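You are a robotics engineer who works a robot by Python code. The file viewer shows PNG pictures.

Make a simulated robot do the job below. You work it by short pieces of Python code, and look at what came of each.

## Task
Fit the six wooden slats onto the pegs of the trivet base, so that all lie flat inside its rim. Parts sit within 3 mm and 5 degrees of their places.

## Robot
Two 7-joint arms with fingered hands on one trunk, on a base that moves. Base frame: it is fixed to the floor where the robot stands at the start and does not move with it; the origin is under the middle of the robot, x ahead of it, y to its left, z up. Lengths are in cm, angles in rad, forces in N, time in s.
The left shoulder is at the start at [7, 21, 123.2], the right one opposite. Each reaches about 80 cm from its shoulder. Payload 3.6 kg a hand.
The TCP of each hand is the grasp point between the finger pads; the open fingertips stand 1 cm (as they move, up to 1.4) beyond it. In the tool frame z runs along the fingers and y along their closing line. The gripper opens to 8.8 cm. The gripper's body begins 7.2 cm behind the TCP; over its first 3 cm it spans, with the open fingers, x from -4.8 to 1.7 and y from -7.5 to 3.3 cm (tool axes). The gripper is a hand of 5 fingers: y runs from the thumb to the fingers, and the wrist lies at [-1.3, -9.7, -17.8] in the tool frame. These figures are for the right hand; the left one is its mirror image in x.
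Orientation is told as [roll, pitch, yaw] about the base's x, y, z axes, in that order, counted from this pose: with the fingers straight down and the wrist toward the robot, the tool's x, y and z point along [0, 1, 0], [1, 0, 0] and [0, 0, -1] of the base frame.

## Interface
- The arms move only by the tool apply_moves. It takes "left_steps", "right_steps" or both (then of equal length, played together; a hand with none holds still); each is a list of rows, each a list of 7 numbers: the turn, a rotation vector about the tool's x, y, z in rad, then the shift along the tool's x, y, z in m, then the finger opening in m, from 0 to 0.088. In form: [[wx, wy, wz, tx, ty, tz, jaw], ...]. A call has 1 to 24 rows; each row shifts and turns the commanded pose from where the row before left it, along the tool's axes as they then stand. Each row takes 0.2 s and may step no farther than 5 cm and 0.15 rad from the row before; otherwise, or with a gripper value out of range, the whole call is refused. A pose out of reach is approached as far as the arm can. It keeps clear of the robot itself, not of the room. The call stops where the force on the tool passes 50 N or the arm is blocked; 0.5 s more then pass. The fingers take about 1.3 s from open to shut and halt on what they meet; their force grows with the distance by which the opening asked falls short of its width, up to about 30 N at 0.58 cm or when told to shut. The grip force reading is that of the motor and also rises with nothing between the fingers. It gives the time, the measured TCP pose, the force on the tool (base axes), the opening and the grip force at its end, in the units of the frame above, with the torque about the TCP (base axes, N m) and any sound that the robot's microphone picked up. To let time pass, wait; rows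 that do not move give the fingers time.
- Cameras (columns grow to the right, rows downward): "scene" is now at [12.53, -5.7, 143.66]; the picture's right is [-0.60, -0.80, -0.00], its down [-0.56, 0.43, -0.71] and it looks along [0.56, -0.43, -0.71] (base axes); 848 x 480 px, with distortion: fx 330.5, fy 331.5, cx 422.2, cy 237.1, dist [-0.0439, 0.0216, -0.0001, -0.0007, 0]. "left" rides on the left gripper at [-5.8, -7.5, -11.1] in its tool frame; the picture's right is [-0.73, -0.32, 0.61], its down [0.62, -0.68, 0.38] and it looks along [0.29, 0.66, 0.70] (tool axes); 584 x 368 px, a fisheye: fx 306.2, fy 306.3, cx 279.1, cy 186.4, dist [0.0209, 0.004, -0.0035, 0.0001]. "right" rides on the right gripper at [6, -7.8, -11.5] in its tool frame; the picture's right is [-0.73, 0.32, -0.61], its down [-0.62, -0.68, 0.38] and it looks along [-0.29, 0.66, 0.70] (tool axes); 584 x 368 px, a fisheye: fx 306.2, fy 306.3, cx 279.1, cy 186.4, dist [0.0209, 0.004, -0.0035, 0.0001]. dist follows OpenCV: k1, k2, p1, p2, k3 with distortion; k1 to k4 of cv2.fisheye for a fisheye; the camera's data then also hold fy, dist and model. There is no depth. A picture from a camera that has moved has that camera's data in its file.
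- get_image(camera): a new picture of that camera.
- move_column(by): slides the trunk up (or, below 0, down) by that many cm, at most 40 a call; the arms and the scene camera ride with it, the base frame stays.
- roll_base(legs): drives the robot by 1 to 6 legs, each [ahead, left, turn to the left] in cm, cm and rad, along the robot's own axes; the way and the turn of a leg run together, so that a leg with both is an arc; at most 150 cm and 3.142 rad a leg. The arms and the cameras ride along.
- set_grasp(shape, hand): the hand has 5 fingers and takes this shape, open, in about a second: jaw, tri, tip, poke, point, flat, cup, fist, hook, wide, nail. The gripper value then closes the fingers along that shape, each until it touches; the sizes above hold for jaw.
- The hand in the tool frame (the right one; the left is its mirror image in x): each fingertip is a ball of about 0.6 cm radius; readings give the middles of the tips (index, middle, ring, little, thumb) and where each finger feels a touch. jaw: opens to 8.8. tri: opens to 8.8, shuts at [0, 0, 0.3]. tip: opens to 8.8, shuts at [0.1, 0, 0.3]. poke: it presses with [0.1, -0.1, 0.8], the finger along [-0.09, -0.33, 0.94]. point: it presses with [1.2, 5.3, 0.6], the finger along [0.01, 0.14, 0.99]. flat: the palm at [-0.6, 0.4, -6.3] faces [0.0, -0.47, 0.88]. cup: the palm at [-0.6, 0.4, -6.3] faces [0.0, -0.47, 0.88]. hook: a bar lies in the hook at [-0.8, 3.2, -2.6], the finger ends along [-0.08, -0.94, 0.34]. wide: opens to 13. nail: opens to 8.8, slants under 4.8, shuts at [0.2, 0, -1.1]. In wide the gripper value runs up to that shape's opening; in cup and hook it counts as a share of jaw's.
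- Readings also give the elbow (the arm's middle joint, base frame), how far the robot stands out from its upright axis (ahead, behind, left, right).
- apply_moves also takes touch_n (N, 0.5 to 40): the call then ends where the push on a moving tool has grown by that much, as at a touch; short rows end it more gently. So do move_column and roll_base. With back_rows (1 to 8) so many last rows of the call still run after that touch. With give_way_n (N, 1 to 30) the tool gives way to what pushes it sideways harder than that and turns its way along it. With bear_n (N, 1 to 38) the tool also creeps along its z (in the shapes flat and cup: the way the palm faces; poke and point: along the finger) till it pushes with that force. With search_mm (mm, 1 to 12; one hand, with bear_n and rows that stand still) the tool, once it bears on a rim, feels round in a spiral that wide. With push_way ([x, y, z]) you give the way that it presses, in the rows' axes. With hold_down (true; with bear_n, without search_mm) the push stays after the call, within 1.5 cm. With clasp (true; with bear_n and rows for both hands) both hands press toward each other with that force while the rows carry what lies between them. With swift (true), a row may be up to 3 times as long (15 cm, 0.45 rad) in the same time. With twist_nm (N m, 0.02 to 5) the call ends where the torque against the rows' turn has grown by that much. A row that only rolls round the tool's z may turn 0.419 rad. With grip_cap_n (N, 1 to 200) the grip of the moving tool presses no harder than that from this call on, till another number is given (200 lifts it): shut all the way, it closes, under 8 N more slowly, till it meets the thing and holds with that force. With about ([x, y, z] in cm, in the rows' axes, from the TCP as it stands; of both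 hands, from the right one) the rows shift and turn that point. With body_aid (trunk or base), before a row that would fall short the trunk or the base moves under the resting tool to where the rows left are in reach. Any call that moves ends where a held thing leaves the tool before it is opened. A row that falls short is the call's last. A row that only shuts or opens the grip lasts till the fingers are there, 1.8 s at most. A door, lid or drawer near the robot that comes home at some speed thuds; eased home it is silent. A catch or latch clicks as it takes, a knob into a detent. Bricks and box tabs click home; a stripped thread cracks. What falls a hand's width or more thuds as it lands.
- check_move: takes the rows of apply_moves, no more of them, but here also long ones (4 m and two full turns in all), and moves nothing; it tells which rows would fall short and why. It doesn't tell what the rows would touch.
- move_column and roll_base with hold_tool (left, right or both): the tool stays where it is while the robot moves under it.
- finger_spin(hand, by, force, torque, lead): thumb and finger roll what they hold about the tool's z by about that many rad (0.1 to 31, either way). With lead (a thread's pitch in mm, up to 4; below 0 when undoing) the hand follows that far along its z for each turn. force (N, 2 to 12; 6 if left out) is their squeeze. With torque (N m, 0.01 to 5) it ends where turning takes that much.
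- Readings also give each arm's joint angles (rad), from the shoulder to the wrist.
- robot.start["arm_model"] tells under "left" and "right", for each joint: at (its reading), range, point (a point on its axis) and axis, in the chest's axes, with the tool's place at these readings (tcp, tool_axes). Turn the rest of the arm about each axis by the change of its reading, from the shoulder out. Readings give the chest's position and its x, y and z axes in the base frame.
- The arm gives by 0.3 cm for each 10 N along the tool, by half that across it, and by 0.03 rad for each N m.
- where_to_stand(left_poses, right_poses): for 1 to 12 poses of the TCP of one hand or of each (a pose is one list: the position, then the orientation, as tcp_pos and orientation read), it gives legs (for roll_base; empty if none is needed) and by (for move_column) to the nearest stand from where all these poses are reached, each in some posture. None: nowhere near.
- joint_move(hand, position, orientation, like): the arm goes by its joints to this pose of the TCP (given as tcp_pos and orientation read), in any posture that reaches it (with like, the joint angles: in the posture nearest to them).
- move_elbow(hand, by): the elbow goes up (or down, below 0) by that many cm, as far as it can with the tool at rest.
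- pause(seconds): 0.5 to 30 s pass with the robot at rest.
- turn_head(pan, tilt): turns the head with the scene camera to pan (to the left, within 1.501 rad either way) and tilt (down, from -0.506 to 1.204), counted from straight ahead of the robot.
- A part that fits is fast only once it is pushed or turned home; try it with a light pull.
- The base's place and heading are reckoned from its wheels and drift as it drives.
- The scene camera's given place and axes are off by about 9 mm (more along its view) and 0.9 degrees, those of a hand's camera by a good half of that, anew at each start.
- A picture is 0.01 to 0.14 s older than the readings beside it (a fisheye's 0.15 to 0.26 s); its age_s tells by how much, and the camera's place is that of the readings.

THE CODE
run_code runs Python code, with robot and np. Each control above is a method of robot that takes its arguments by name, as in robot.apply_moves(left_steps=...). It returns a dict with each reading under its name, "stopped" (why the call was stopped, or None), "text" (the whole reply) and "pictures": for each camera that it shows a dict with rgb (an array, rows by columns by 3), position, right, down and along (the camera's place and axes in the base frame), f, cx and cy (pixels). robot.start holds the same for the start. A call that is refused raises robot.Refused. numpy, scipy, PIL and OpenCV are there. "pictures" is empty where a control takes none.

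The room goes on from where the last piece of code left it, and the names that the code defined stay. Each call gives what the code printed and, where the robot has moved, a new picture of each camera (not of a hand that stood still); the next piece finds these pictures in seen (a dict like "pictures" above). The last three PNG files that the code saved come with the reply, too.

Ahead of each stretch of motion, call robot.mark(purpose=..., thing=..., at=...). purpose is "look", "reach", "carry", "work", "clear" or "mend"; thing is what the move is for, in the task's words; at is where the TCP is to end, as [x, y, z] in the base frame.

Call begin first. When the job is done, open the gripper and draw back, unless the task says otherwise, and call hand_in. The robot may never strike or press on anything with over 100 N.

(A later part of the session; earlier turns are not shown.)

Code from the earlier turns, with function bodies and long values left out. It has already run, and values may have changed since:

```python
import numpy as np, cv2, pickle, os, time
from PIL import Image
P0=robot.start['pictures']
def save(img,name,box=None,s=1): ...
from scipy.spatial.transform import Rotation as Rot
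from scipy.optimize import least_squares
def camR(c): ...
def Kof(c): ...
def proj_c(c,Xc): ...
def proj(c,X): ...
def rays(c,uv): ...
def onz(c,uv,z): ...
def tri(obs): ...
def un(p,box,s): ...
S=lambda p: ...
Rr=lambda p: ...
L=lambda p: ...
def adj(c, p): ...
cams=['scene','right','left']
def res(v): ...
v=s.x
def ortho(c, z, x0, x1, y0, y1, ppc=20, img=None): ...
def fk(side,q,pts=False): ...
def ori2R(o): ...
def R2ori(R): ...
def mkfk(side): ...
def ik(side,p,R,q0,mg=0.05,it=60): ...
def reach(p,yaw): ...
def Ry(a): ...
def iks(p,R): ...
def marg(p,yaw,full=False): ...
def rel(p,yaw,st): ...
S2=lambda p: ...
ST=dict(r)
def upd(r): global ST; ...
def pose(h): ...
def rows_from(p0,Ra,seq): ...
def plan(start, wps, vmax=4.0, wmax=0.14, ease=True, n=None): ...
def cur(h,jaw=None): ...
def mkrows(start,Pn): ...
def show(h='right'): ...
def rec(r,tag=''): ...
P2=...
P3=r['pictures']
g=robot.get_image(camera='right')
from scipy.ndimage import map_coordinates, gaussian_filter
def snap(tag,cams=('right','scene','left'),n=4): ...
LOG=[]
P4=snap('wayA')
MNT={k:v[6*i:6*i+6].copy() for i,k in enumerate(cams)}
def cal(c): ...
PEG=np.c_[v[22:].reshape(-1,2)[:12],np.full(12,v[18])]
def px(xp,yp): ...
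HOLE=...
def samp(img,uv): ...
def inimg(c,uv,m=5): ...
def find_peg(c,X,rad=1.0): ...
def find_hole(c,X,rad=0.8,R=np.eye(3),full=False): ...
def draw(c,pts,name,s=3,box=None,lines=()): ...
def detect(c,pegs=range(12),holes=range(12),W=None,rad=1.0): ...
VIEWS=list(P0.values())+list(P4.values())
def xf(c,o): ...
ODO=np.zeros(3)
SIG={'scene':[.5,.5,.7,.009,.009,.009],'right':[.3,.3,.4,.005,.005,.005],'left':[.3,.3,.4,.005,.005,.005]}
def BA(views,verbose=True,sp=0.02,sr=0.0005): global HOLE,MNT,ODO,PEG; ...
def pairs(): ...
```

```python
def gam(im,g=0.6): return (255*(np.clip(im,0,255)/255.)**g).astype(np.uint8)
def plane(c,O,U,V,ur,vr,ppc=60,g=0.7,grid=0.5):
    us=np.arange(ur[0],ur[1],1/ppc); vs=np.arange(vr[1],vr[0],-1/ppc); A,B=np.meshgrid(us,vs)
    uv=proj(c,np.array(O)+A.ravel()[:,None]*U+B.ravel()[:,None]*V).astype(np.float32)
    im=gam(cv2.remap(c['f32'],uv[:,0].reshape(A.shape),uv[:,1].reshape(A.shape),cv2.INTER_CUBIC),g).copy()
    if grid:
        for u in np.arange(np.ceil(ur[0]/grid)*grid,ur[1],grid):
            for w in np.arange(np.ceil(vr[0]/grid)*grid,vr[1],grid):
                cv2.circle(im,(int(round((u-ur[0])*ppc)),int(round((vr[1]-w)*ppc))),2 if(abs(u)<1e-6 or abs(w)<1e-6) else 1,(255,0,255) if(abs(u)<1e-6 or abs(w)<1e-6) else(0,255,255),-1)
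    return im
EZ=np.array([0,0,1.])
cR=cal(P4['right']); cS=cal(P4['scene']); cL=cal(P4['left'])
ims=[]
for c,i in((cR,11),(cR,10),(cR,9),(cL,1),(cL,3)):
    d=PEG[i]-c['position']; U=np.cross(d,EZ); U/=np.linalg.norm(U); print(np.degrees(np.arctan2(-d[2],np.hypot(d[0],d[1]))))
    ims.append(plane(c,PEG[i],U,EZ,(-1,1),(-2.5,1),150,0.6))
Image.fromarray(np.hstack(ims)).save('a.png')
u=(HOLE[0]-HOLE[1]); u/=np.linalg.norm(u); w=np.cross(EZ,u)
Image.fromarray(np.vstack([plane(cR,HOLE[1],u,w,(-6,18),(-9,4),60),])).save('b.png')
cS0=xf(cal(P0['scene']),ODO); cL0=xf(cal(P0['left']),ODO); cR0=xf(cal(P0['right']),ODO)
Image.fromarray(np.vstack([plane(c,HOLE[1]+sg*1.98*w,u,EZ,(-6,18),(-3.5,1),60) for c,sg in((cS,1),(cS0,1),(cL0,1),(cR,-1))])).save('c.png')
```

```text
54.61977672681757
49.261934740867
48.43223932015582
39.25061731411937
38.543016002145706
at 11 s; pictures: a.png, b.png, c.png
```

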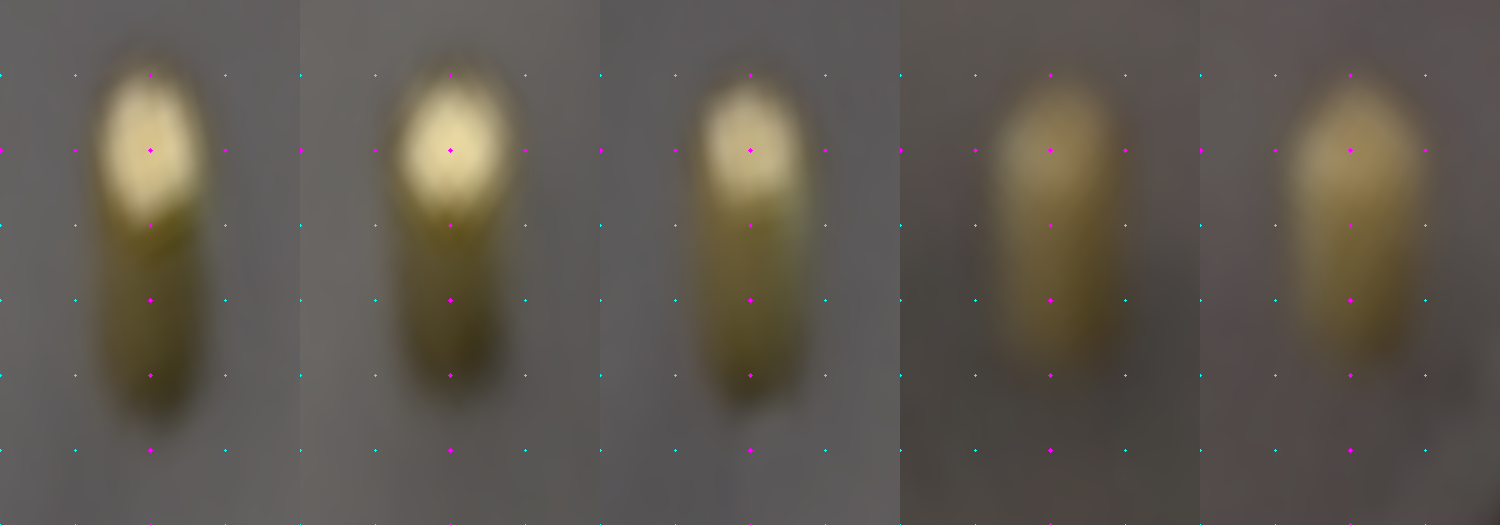

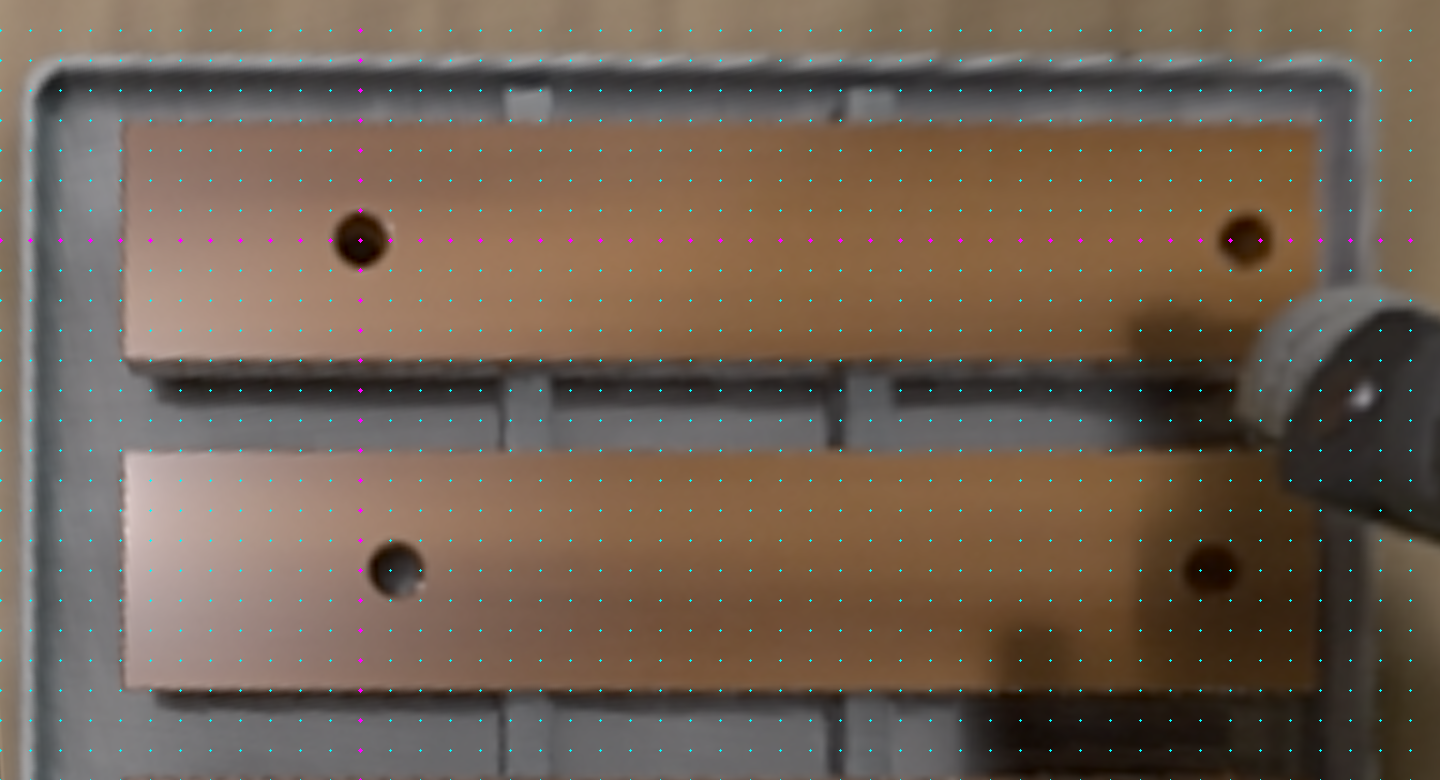

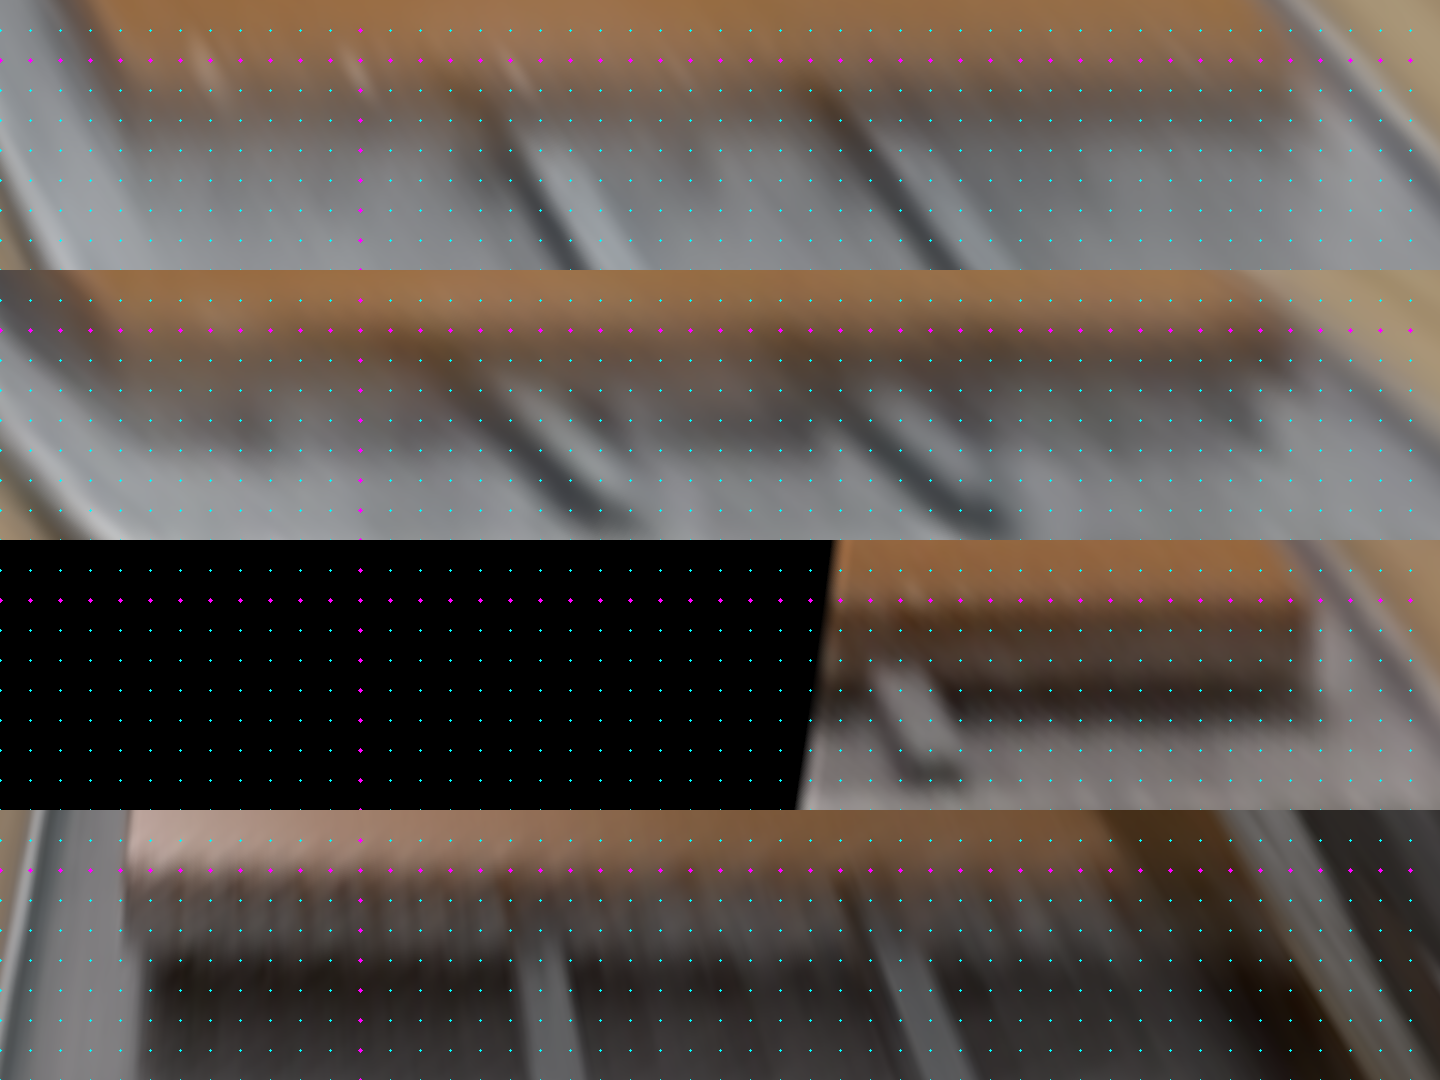

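```python
JAW=6.5
def go(wps,vmax=4.0,wmax=0.14,hold=0,check=True,start=None,n=None,**kw):
    global JAW
    s0=cur('right',JAW) if start is None else np.array(start,float)
    Pn=plan(s0,wps,vmax,wmax,n=n); Pn=np.vstack([Pn]+[Pn[-1:]]*hold); rows=mkrows(s0,Pn)
    if check:
        ck=robot.check_move(right_steps=rows)['text']
        if not ck.startswith('every row'): print('CHECK',len(rows),ck); return None
    r=upd(robot.apply_moves(right_steps=rows,**kw)); JAW=Pn[-1,6]
    print(len(rows),'rows; target',Pn[-1],'\n err',np.r_[ST['right_tcp_pos'],ST['right_orientation']]-Pn[-1,:6]); show(); return r
def toolpose(c):
    # TCP pose from the given (uncorrected) right camera pose
    Rt=camR(c)@CAMT[1].T; return np.array(c['position'])-Rt@CAMT[0],Rt
def camt(c):
    Rt=ori2R(c['st']['right_orientation']); return Rt.T@(c['position']-np.array(c['st']['right_tcp_pos'])),Rt.T@camR(c)
P0['right']['st']=robot.start
print(camt(P0['right']),camt(P4['right']),sep='\n')
uA=HOLE[0]-HOLE[1]; uA/=np.linalg.norm(uA); cA=HOLE[1]+6.02*uA
YP=np.radians(90-6.45)
go([[cA[0],cA[1],95.5,0,0,YP,4.6]],hold=2)
P5=snap('hoverA')
save(P5['right']['rgb'],'a.png',None,3)
```

```text
(array([  5.917,  -7.757, -11.555]), array([[-0.724, -0.625, -0.29 ],
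       [ 0.324, -0.68 ,  0.657],
       [-0.608,  0.382,  0.696]]))
(array([  5.921,  -7.708, -11.539]), array([[-0.725, -0.625, -0.29 ],
       [ 0.324, -0.68 ,  0.657],
       [-0.609,  0.382,  0.695]]))
8 rows; target [ 62.663 -49.152  95.5     0.      0.      1.458   4.6  ] 
 err [ 0.187  0.162  0.27  -0.01  -0.001 -0.002]
t 12.9 stopped None {'tcp_pos': [62.85, -48.99, 95.77], 'orientation': [-0.01, -0.001, 1.456], 'force': [-0.1, 0.3, 0.1], 'torque': [-0.01, -0.02, -0.02], 'gripper_width': 4.53, 'grasp_force': 0.0, 'shape': 'tri', 'fingertips': [[0.66, 2.86, 0.34], [-0.65, 2.91, 0.3], [-2.1, -0.58, -4.6], [-3.04, -0.7, -5.25], [0.0, -2.91, 0.23]], 'joint angles': [-0.808, 1.491, 0.539, 1.969, 2.004, -0.983, -1.134], 'elbow': [37.56, -71.5, 120.29], 'mean force': [0.2, 0.22, -0.18]}
["right joints allow a turn about the tool's z of: [1.745, -2.443]", 'robot x, y, heading: [18.85, -22.5, 0.206]', 'chest position: [19.14, -22.56, 123.0]']
at 13 s; pictures: scene, right, a.png
```

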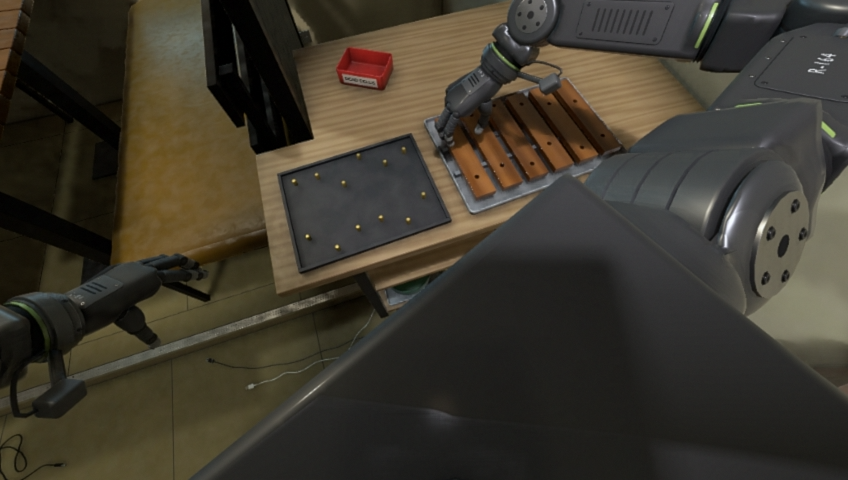

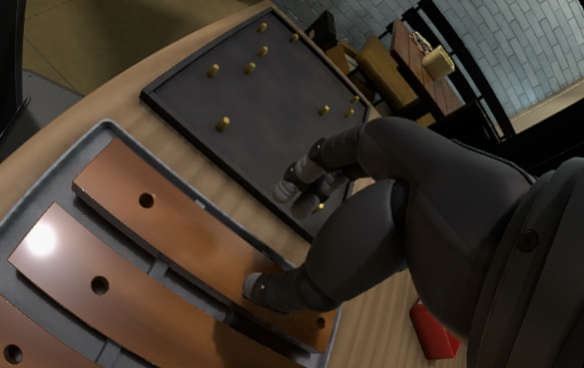

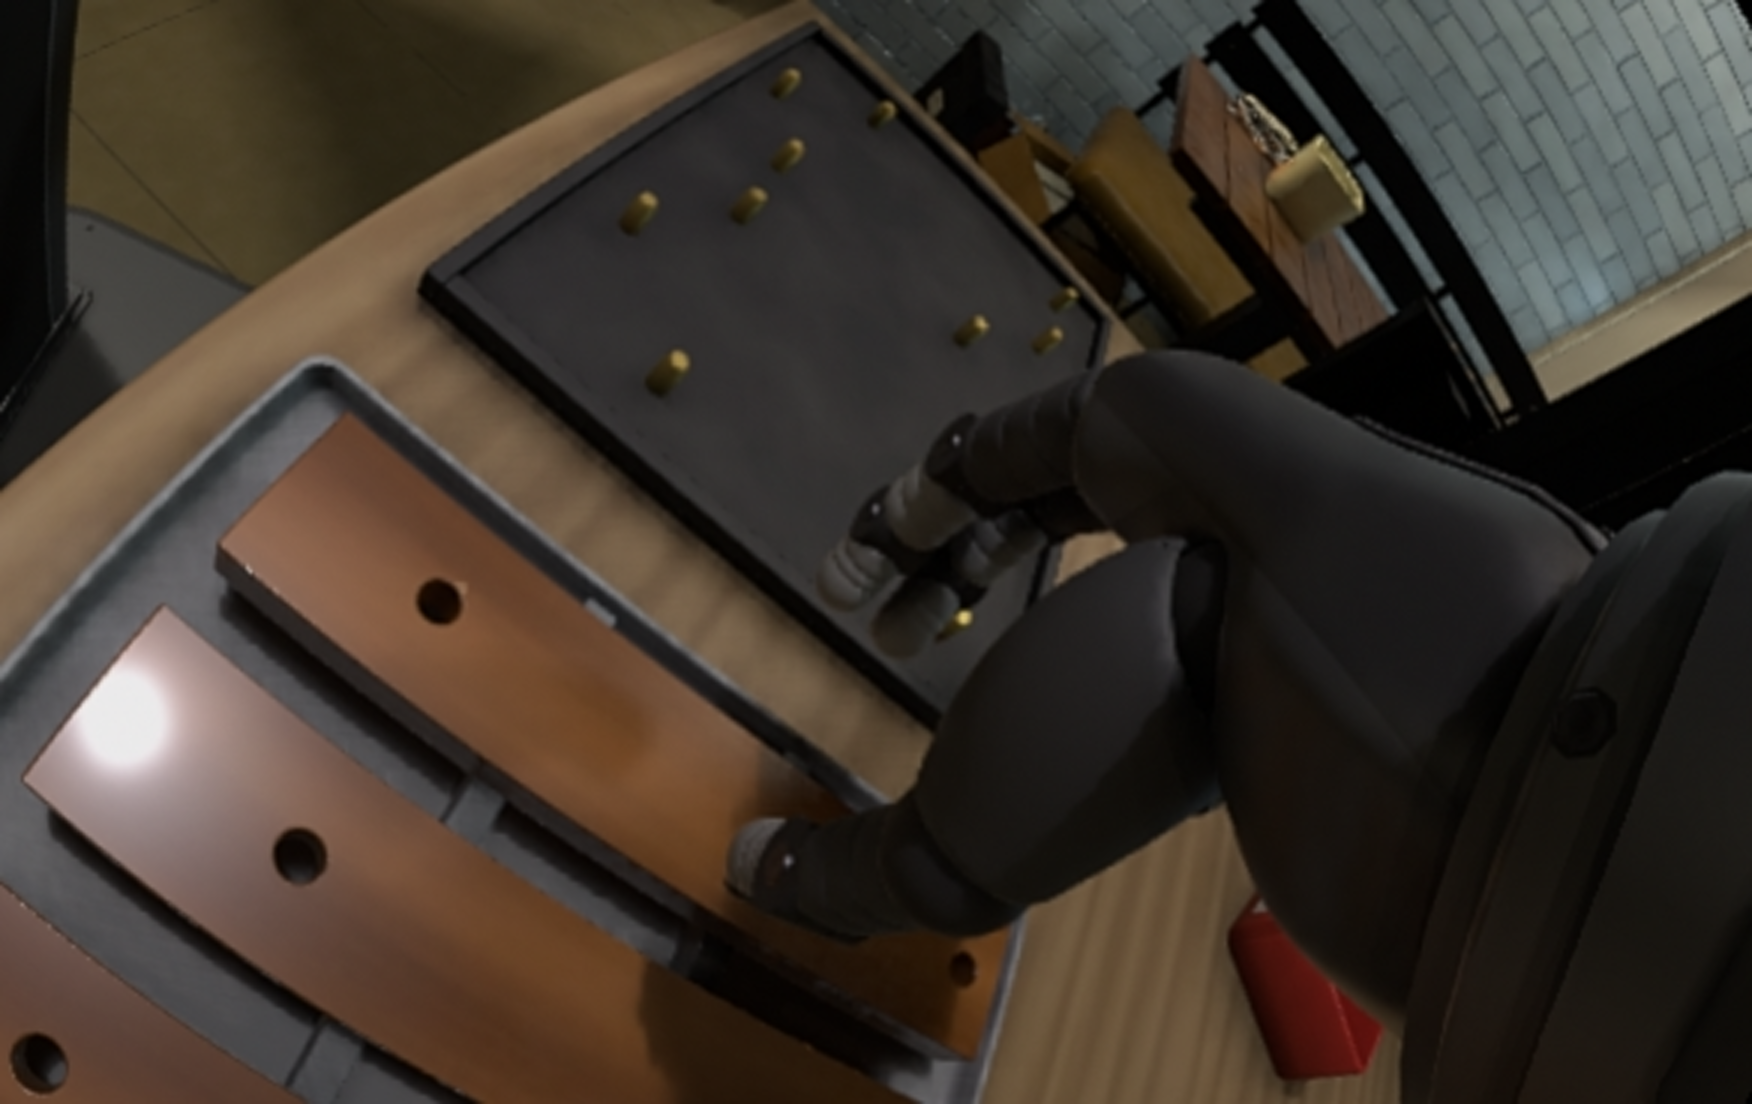

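```python
import re, ast
def cmd_est():
    t=robot.check_move(right_steps=[[0,0,0,0,0,0,JAW/100]])['text']
    tips=np.array(ast.literal_eval(re.search(r'(\[\[.*\]\])',t).group(1))); p,R=pose('right')
    return (tips-(np.array(ST['right_fingertips'])@R.T+p))
print(cmd_est())
c=P5['right']; detect(c,pegs=[0,1,2,3,4,5,7,9,11],holes=[0,1,3,5],rad=0.6); print(c['obs'].keys(),c['hr'])
cc=cal(c); print({k[0]+str(k[1]):np.round(u-proj(cc,(PEG if k[0]=='p' else HOLE)[k[1]])[0],1).tolist() for k,u in c['obs'].items()})
VIEWS.append(c); s=BA(VIEWS); pairs()
print(camt(c)[0])
def tipcircles(c):
    cc=cal(c); p=np.array(c['st']['right_tcp_pos']); R=ori2R(c['st']['right_orientation']); o=[]
    for i in(0,1,4):
        X=p+R@np.array(c['st']['right_fingertips'][i]); d=X-cc['position']; d/=np.linalg.norm(d); a=np.cross(d,EZ); a/=np.linalg.norm(a); b=np.cross(d,a)
        an=np.linspace(0,2*np.pi,30); o.append(proj(cc,X+0.6*(np.outer(np.cos(an),a)+np.outer(np.sin(an),b))))
    return o
def bright(c,g=0.6): d=dict(c); d['rgb']=gam(c['f32'],g); return d
draw(bright(c),c['obs'].values(),'a.png',7,(200,130,370,340),tipcircles(c))
draw(bright(P5['scene']),[],'b.png',12,(420,100,510,170),tipcircles(P5['scene']))
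```

```text
[[ 0.075 -0.027 -0.326]
 [ 0.168 -0.126 -0.279]
 [ 0.177 -0.094 -0.29 ]
 [ 0.163 -0.067 -0.349]
 [ 0.081 -0.019 -0.337]]
dict_keys([('p', 0), ('p', 1), ('p', 2), ('p', 3), ('p', 4), ('p', 5), ('p', 7), ('p', 9), ('p', 11), ('h', 0), ('h', 1), ('h', 3), ('h', 5)]) {0: array([0.435, 0.018]), 1: array([0.444, 0.005]), 3: array([0.454, 0.006]), 5: array([0.447, 0.009])}
{'p0': [-1.4, -1.7], 'p1': [-1.9, -0.0], 'p2': [-1.5, -1.6], 'p3': [-1.9, -0.2], 'p4': [-1.7, -1.4], 'p5': [-1.8, -0.5], 'p7': [-1.8, -0.7], 'p9': [-1.8, -0.9], 'p11': [-1.8, -1.5], 'h0': [-1.8, -2.4], 'h1': [-1.6, -2.6], 'h3': [-1.4, -3.6], 'h5': [-0.7, -4.1]}
cost 73.61929419871952 174
scene [-0.779  0.236 -1.353  0.501 -0.969  0.189] [0.112 0.128 0.157 0.092 0.086 0.08 ]
right [-0.373  0.282 -0.38  -0.284  0.107  0.42 ] [0.103 0.071 0.13  0.069 0.052 0.067]
left [ 0.103  0.123 -1.395 -0.203 -0.002  0.312] [0.131 0.111 0.141 0.123 0.106 0.092]
odo [-0.05  -0.008  0.004] z [89.627 90.533] [0.154 0.156] xy sd [0.049 0.053] [0.057 0.057]
start scene 24 rms 0.10 max 0.26 ('p', 6) [-0.016 -0.001 -0.011  0.003 -0.026  0.016]
start right 17 rms 0.11 max 0.27 ('p', 0) [ 0.01   0.008 -0.003  0.002  0.012 -0.034]
start left 11 rms 0.11 max 0.22 ('p', 6) [ 0.006 -0.002  0.001  0.003  0.009  0.005]
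wayA right 15 rms 0.09 max 0.18 ('h', 3) [-0.033 -0.014  0.038 -0.012 -0.03  -0.033]
wayA scene 24 rms 0.06 max 0.15 ('h', 10) [ 0.014  0.001  0.01  -0.002  0.023 -0.015]
wayA left 8 rms 0.23 max 0.38 ('p', 0) [-0.006  0.002 -0.005 -0.005 -0.009 -0.002]
hoverA right 13 rms 0.21 max 0.57 ('p', 0) [ 0.022  0.008 -0.037  0.007  0.019  0.071]
peg 0 [ 73.003 -18.123] [ 60.714 -16.48 ] L 12.398 ang -7.62
peg 1 [ 72.21 -22.46] [ 56.339 -20.337] L 16.012 ang -7.62
peg 2 [ 68.051 -26.345] [ 58.128 -25.039] L 10.009 ang -7.50
peg 3 [ 72.606 -31.416] [ 57.94  -29.437] L 14.799 ang -7.68
peg 4 [ 68.653 -35.312] [ 55.153 -33.505] L 13.620 ang -7.62
peg 5 [ 69.649 -39.902] [ 58.536 -38.398] L 11.214 ang -7.71
hole 0 [ 71.202 -50.367] [ 56.474 -48.641] L 14.829 ang -6.68
hole 1 [ 69.952 -55.775] [ 56.418 -54.175] L 13.629 ang -6.74
hole 2 [ 69.946 -61.336] [ 53.994 -59.422] L 16.066 ang -6.84
hole 3 [ 67.493 -66.582] [ 56.35  -65.252] L 11.222 ang -6.80
hole 4 [ 64.851 -71.818] [ 52.527 -70.36 ] L 12.410 ang -6.75
hole 5 [ 62.82  -77.112] [ 52.85  -75.971] L 10.035 ang -6.53
[  5.961  -7.725 -11.358]
at 13 s; pictures: scene, a.png, b.png
```

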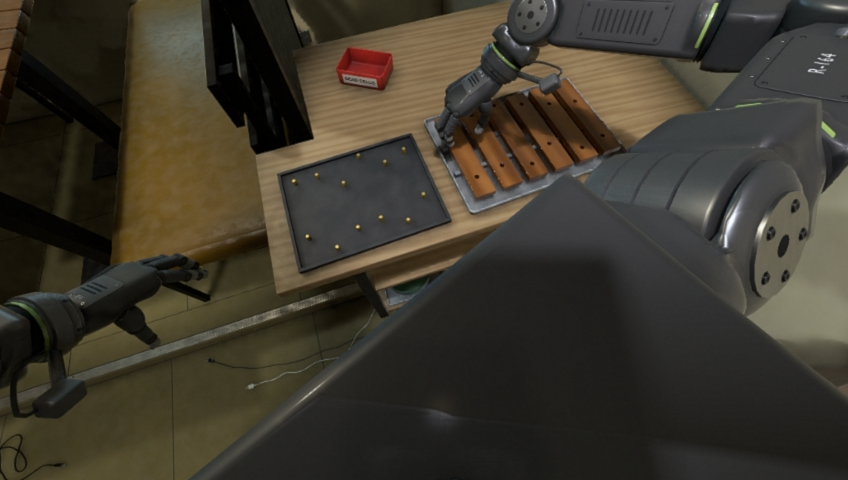

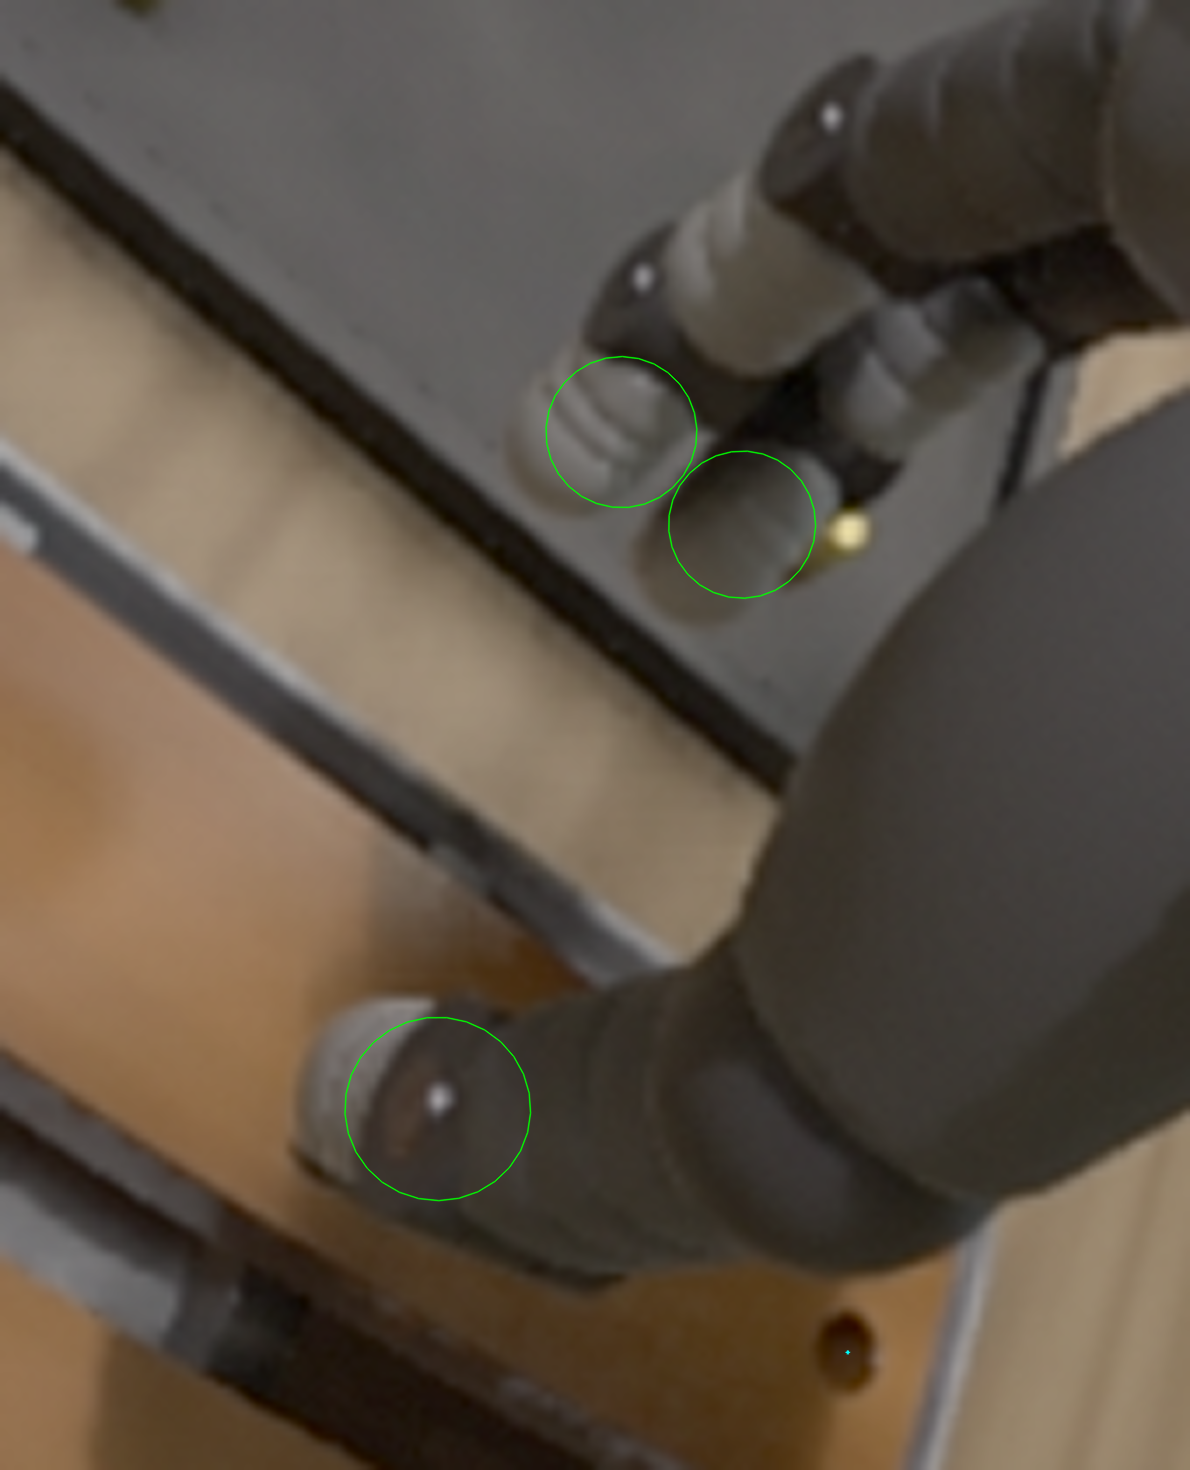

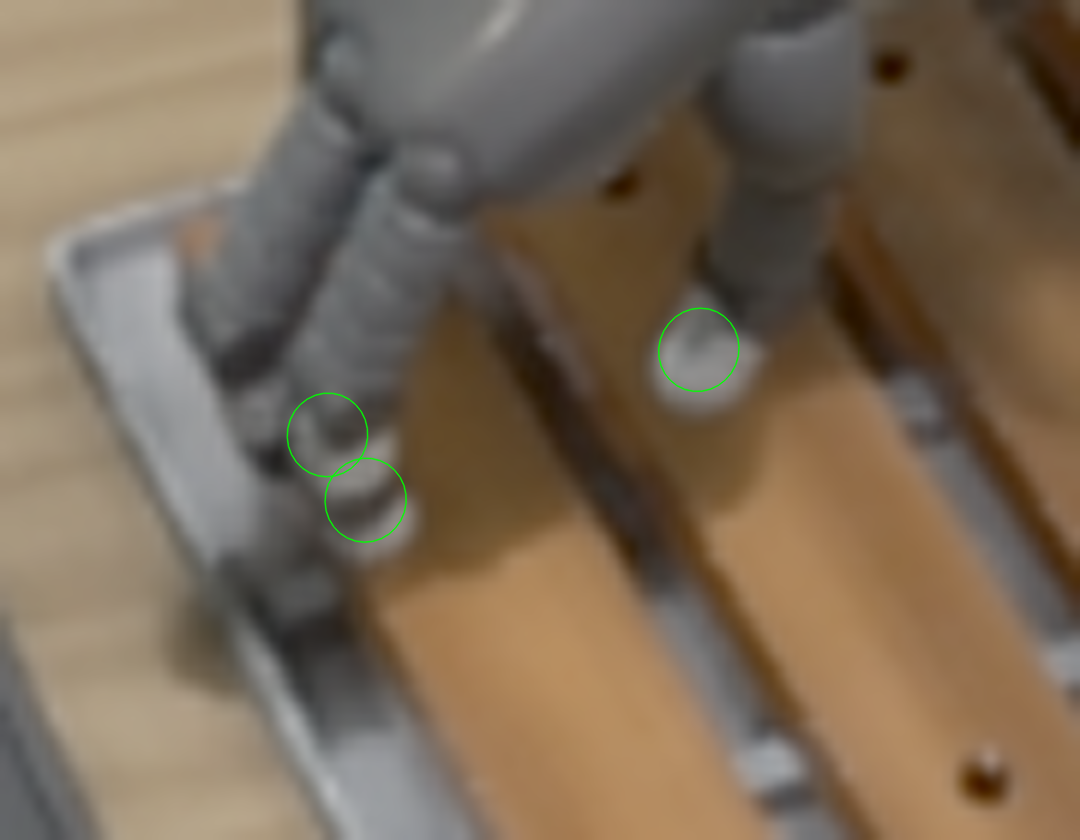

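```python
CAMT=camt(P0['right'])
P5=snap('hoverA')
def tp(c):
    p,R=toolpose(c); return np.r_[p,R2ori(R)]
print(tp(P5['right']),tp(LOG[-6]),tp(P4['right']),tp(P0['right']))
for _ in range(3): print(tp(robot.get_image(camera='right')['pictures']['right']))
def sync(c):
    a=tp(c); ST['right_tcp_pos']=list(a[:3]); ST['right_orientation']=list(a[3:]); c['st']=dict(ST)
sync(P5['right']); P5['scene']['st']=dict(ST)
print(cmd_est().mean(0))
c=P5['right']; detect(c,pegs=[0,1,2,3,4,5,7,9,11],holes=[0,1,3,5],rad=0.5)
VIEWS[-1]=c; s=BA(VIEWS); pairs()
draw(bright(c),c['obs'].values(),'a.png',7,(200,130,370,340),tipcircles(c))
draw(bright(P5['scene']),[],'b.png',12,(420,100,510,170),tipcircles(P5['scene']))
draw(bright(c),c['obs'].values(),'c.png',7,(190,10,380,140))
```

```text
[ 62.776 -48.914  95.575  -0.007  -0.004   1.457] [ 62.776 -48.914  95.575  -0.007  -0.004   1.457] [ 64.609 -53.048 103.668   0.003   0.003   0.947] [ 38.22  -45.24  116.41    0.003   0.001  -0.001]
[ 62.776 -48.914  95.575  -0.007  -0.004   1.457]
[ 62.776 -48.914  95.575  -0.007  -0.004   1.457]
[ 62.776 -48.914  95.575  -0.007  -0.004   1.457]
[ 0.202 -0.138 -0.12 ]
cost 72.51105776143882 174
scene [-0.778  0.239 -1.354  0.504 -0.969  0.189] [0.112 0.128 0.157 0.092 0.086 0.08 ]
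right [-0.378  0.284 -0.382 -0.282  0.116  0.419] [0.103 0.071 0.13  0.069 0.052 0.067]
left [ 0.105  0.123 -1.395 -0.202 -0.002  0.31 ] [0.131 0.111 0.141 0.123 0.106 0.092]
odo [-0.051 -0.008  0.004] z [89.626 90.533] [0.154 0.156] xy sd [0.049 0.053] [0.057 0.057]
start scene 24 rms 0.10 max 0.26 ('p', 6) [-0.016 -0.001 -0.011  0.003 -0.026  0.015]
start right 17 rms 0.11 max 0.26 ('p', 0) [ 0.01   0.008 -0.002  0.002  0.011 -0.034]
start left 11 rms 0.11 max 0.22 ('p', 6) [ 0.006 -0.002  0.001  0.003  0.009  0.005]
wayA right 15 rms 0.09 max 0.18 ('h', 3) [-0.033 -0.014  0.038 -0.013 -0.031 -0.033]
wayA scene 24 rms 0.06 max 0.15 ('h', 10) [ 0.014  0.001  0.01  -0.002  0.023 -0.015]
wayA left 8 rms 0.23 max 0.37 ('p', 0) [-0.006  0.002 -0.004 -0.005 -0.009 -0.002]
hoverA right 13 rms 0.20 max 0.51 ('p', 0) [ 0.021  0.008 -0.036  0.008  0.02   0.071]
peg 0 [ 73.004 -18.125] [ 60.713 -16.48 ] L 12.401 ang -7.62
peg 1 [ 72.21  -22.459] [ 56.339 -20.337] L 16.013 ang -7.62
peg 2 [ 68.052 -26.346] [ 58.128 -25.039] L 10.009 ang -7.50
peg 3 [ 72.607 -31.417] [ 57.941 -29.438] L 14.799 ang -7.68
peg 4 [ 68.653 -35.313] [ 55.153 -33.507] L 13.621 ang -7.62
peg 5 [ 69.649 -39.903] [ 58.537 -38.399] L 11.214 ang -7.71
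hole 0 [ 71.203 -50.369] [ 56.473 -48.643] L 14.831 ang -6.68
hole 1 [ 69.952 -55.777] [ 56.417 -54.177] L 13.630 ang -6.74
hole 2 [ 69.947 -61.338] [ 53.993 -59.423] L 16.068 ang -6.85
hole 3 [ 67.493 -66.585] [ 56.35  -65.254] L 11.223 ang -6.81
hole 4 [ 64.851 -71.821] [ 52.526 -70.363] L 12.411 ang -6.75
hole 5 [ 62.82  -77.115] [ 52.849 -75.974] L 10.036 ang -6.53
at 13 s; pictures: scene, a.png, b.png, c.png
```

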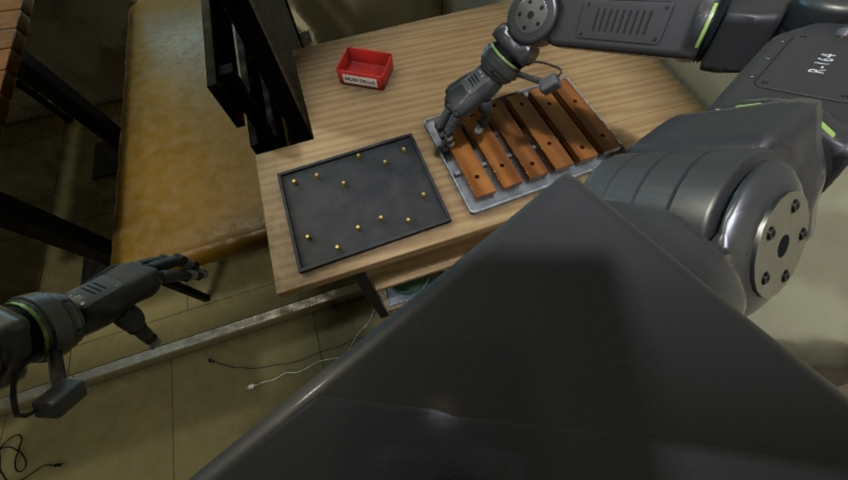

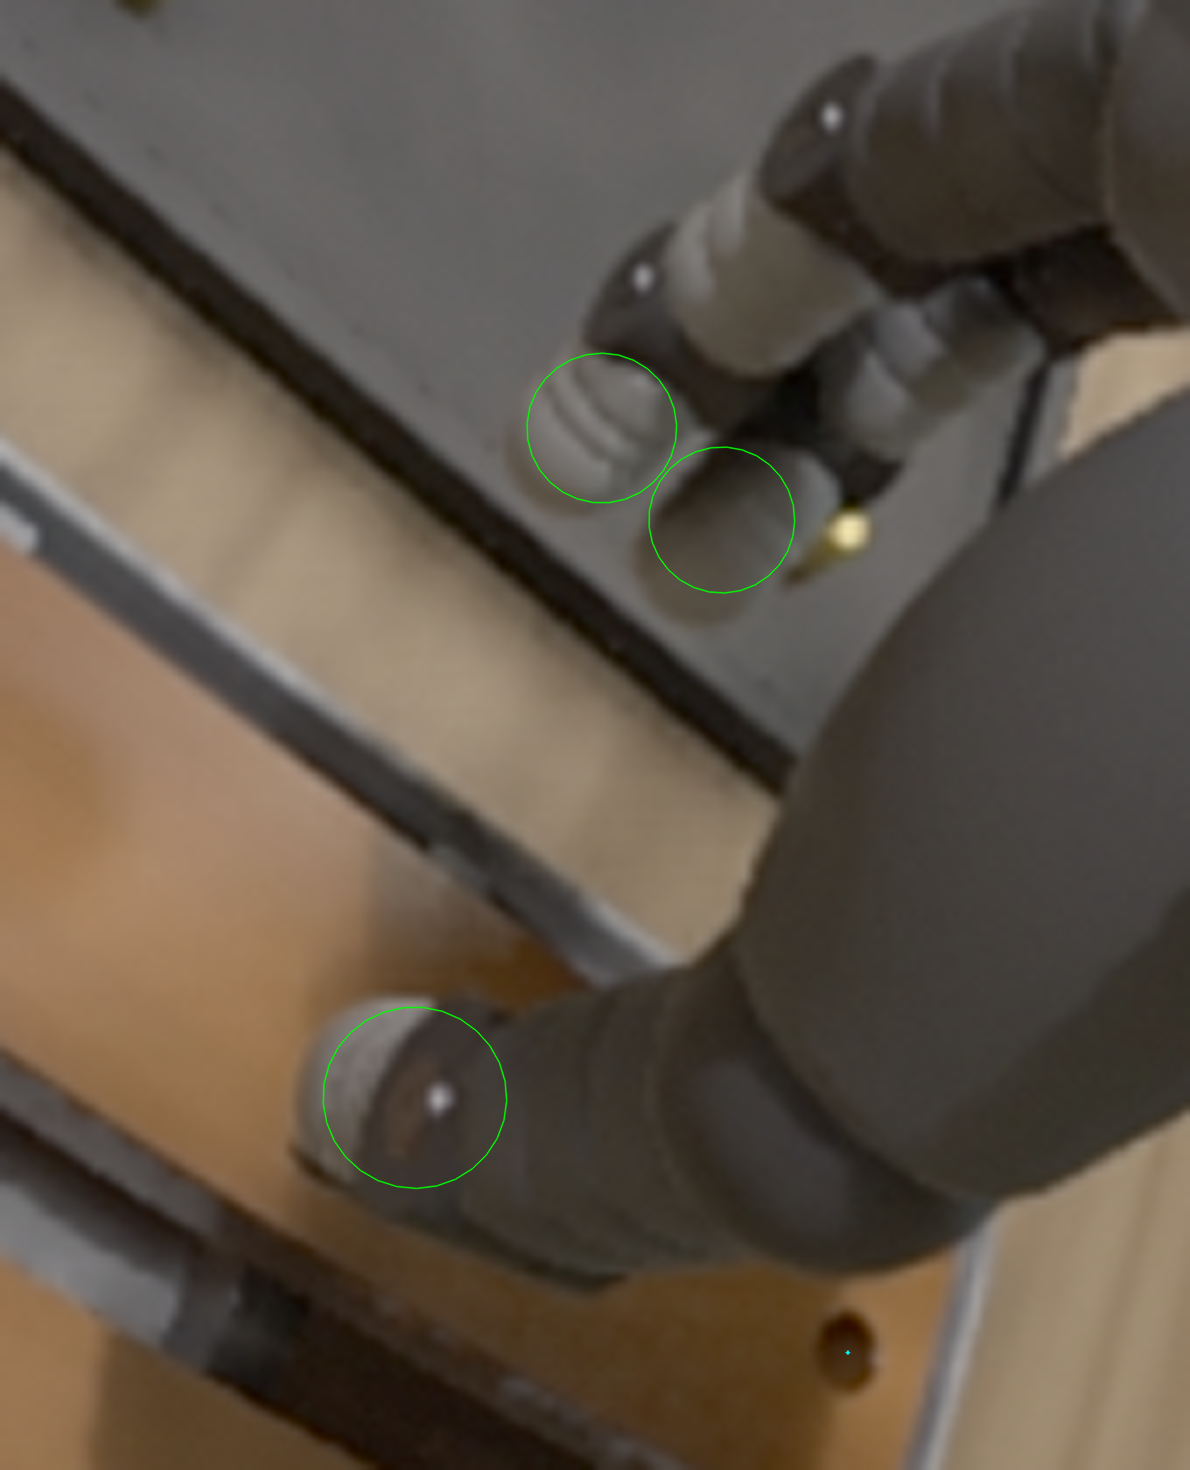

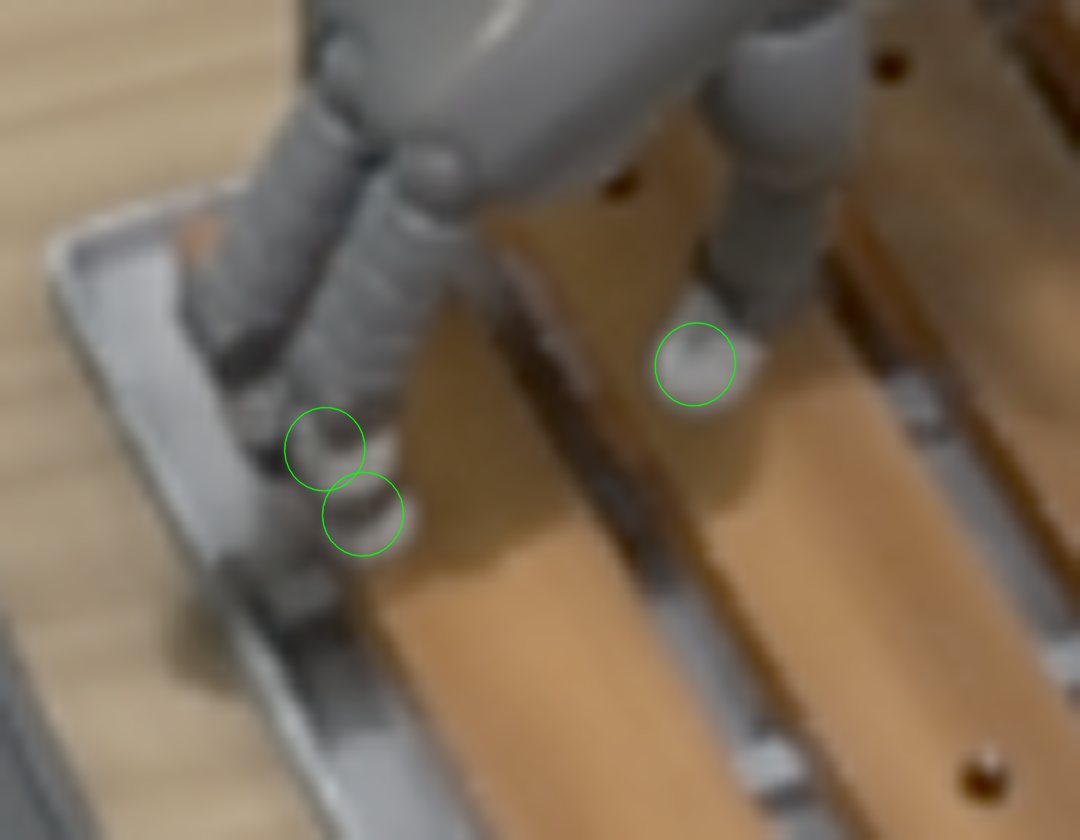

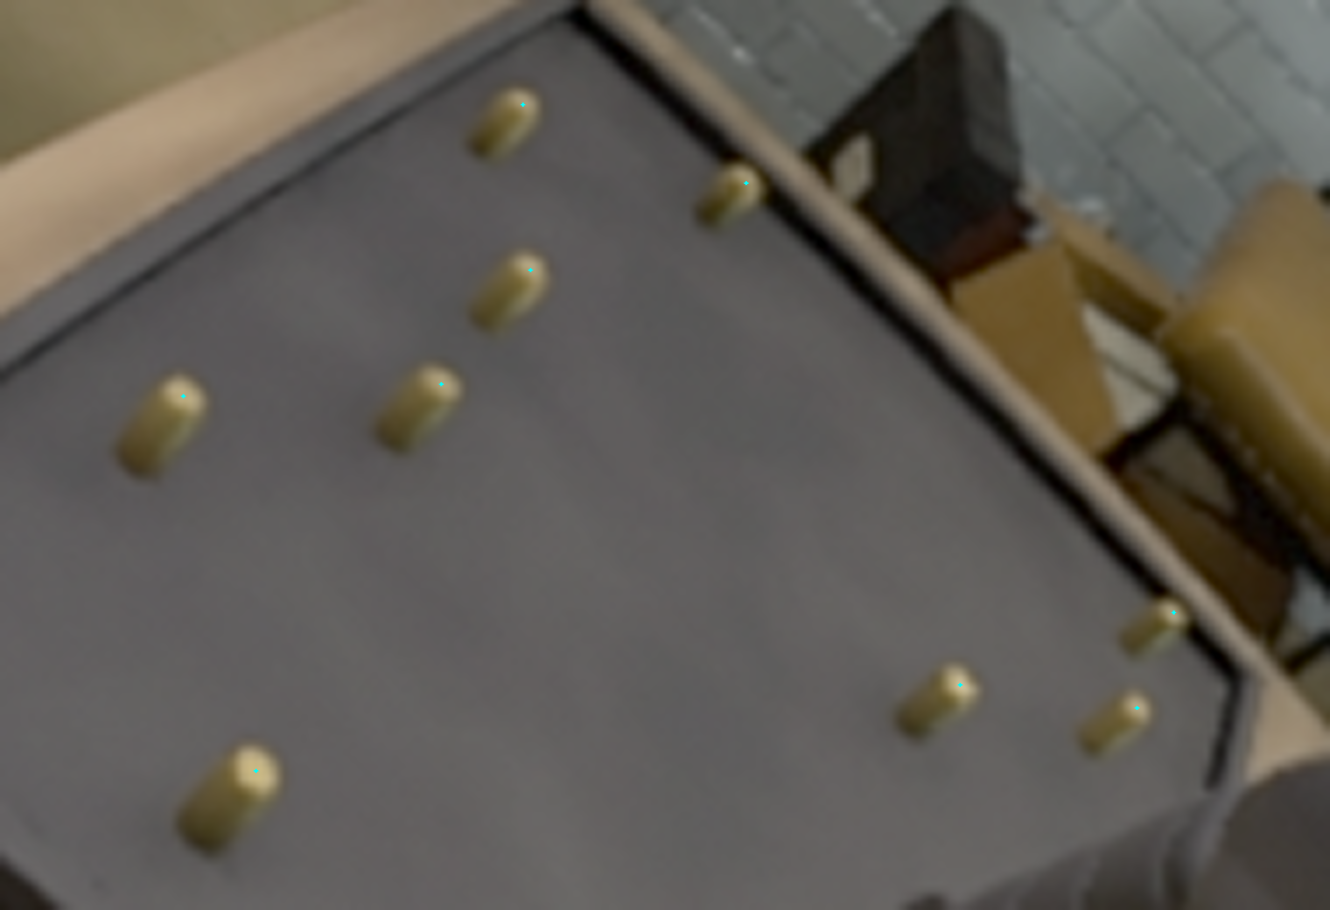

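```python
def look(tag,cams=('right','scene'),wait=1.2):
    time.sleep(wait)
    a=tp(robot.get_image(camera='right')['pictures']['right'])
    for _ in range(6):
        time.sleep(0.3); b=tp(robot.get_image(camera='right')['pictures']['right'])
        if np.abs(a-b).max()<1e-4: break
        a=b
    o=snap(tag,cams); sync(o['right'])
    for k in o: o[k]['st']=dict(ST)
    print('rest pose',tp(o['right']),'cmd-meas',cmd_est().mean(0)); return o
uA=HOLE[0]-HOLE[1]; uA/=np.linalg.norm(uA); wA=np.cross(EZ,uA); cA=HOLE[1]+6.03*uA+0.05*wA
yA=np.arctan2(uA[1],uA[0])+np.pi/2
go([[cA[0],cA[1],93.0,0,0,yA,4.28],[cA[0],cA[1],90.5,0,0,yA,4.28]],vmax=1.0,touch_n=4)
P6=look('atA')
draw(bright(P6['right']),[],'a.png',3,None,tipcircles(P6['right']))
```

```text
7 rows; target [ 62.468 -49.295  90.5     0.      0.      1.454   4.28 ] 
 err [ 0.072  0.135 -0.09   0.005  0.002  0.003]
t 15.4 stopped None {'tcp_pos': [62.54, -49.16, 90.41], 'orientation': [0.005, 0.002, 1.457], 'force': [-0.2, 0.0, -0.2], 'torque': [-0.03, -0.01, 0.03], 'gripper_width': 4.32, 'grasp_force': 0.1, 'shape': 'tri', 'fingertips': [[0.76, 2.83, 0.45], [-0.65, 2.91, 0.3], [-2.1, -0.58, -4.6], [-3.04, -0.7, -5.25], [0.0, -2.82, 0.26]], 'joint angles': [-0.897, 1.62, 0.386, 1.895, 2.147, -0.764, -1.312], 'elbow': [40.18, -70.95, 122.7], 'mean force': [0.2, 0.22, -0.18]}
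["right joints allow a turn about the tool's z of: [1.745, -2.618]", 'robot x, y, heading: [18.85, -22.5, 0.206]', 'chest position: [19.17, -22.55, 123.0]']
rest pose [ 62.535 -49.223  90.417   0.008   0.      1.457] cmd-meas [ 0.155 -0.227 -0.017]
at 15 s; pictures: scene, right, a.png
```

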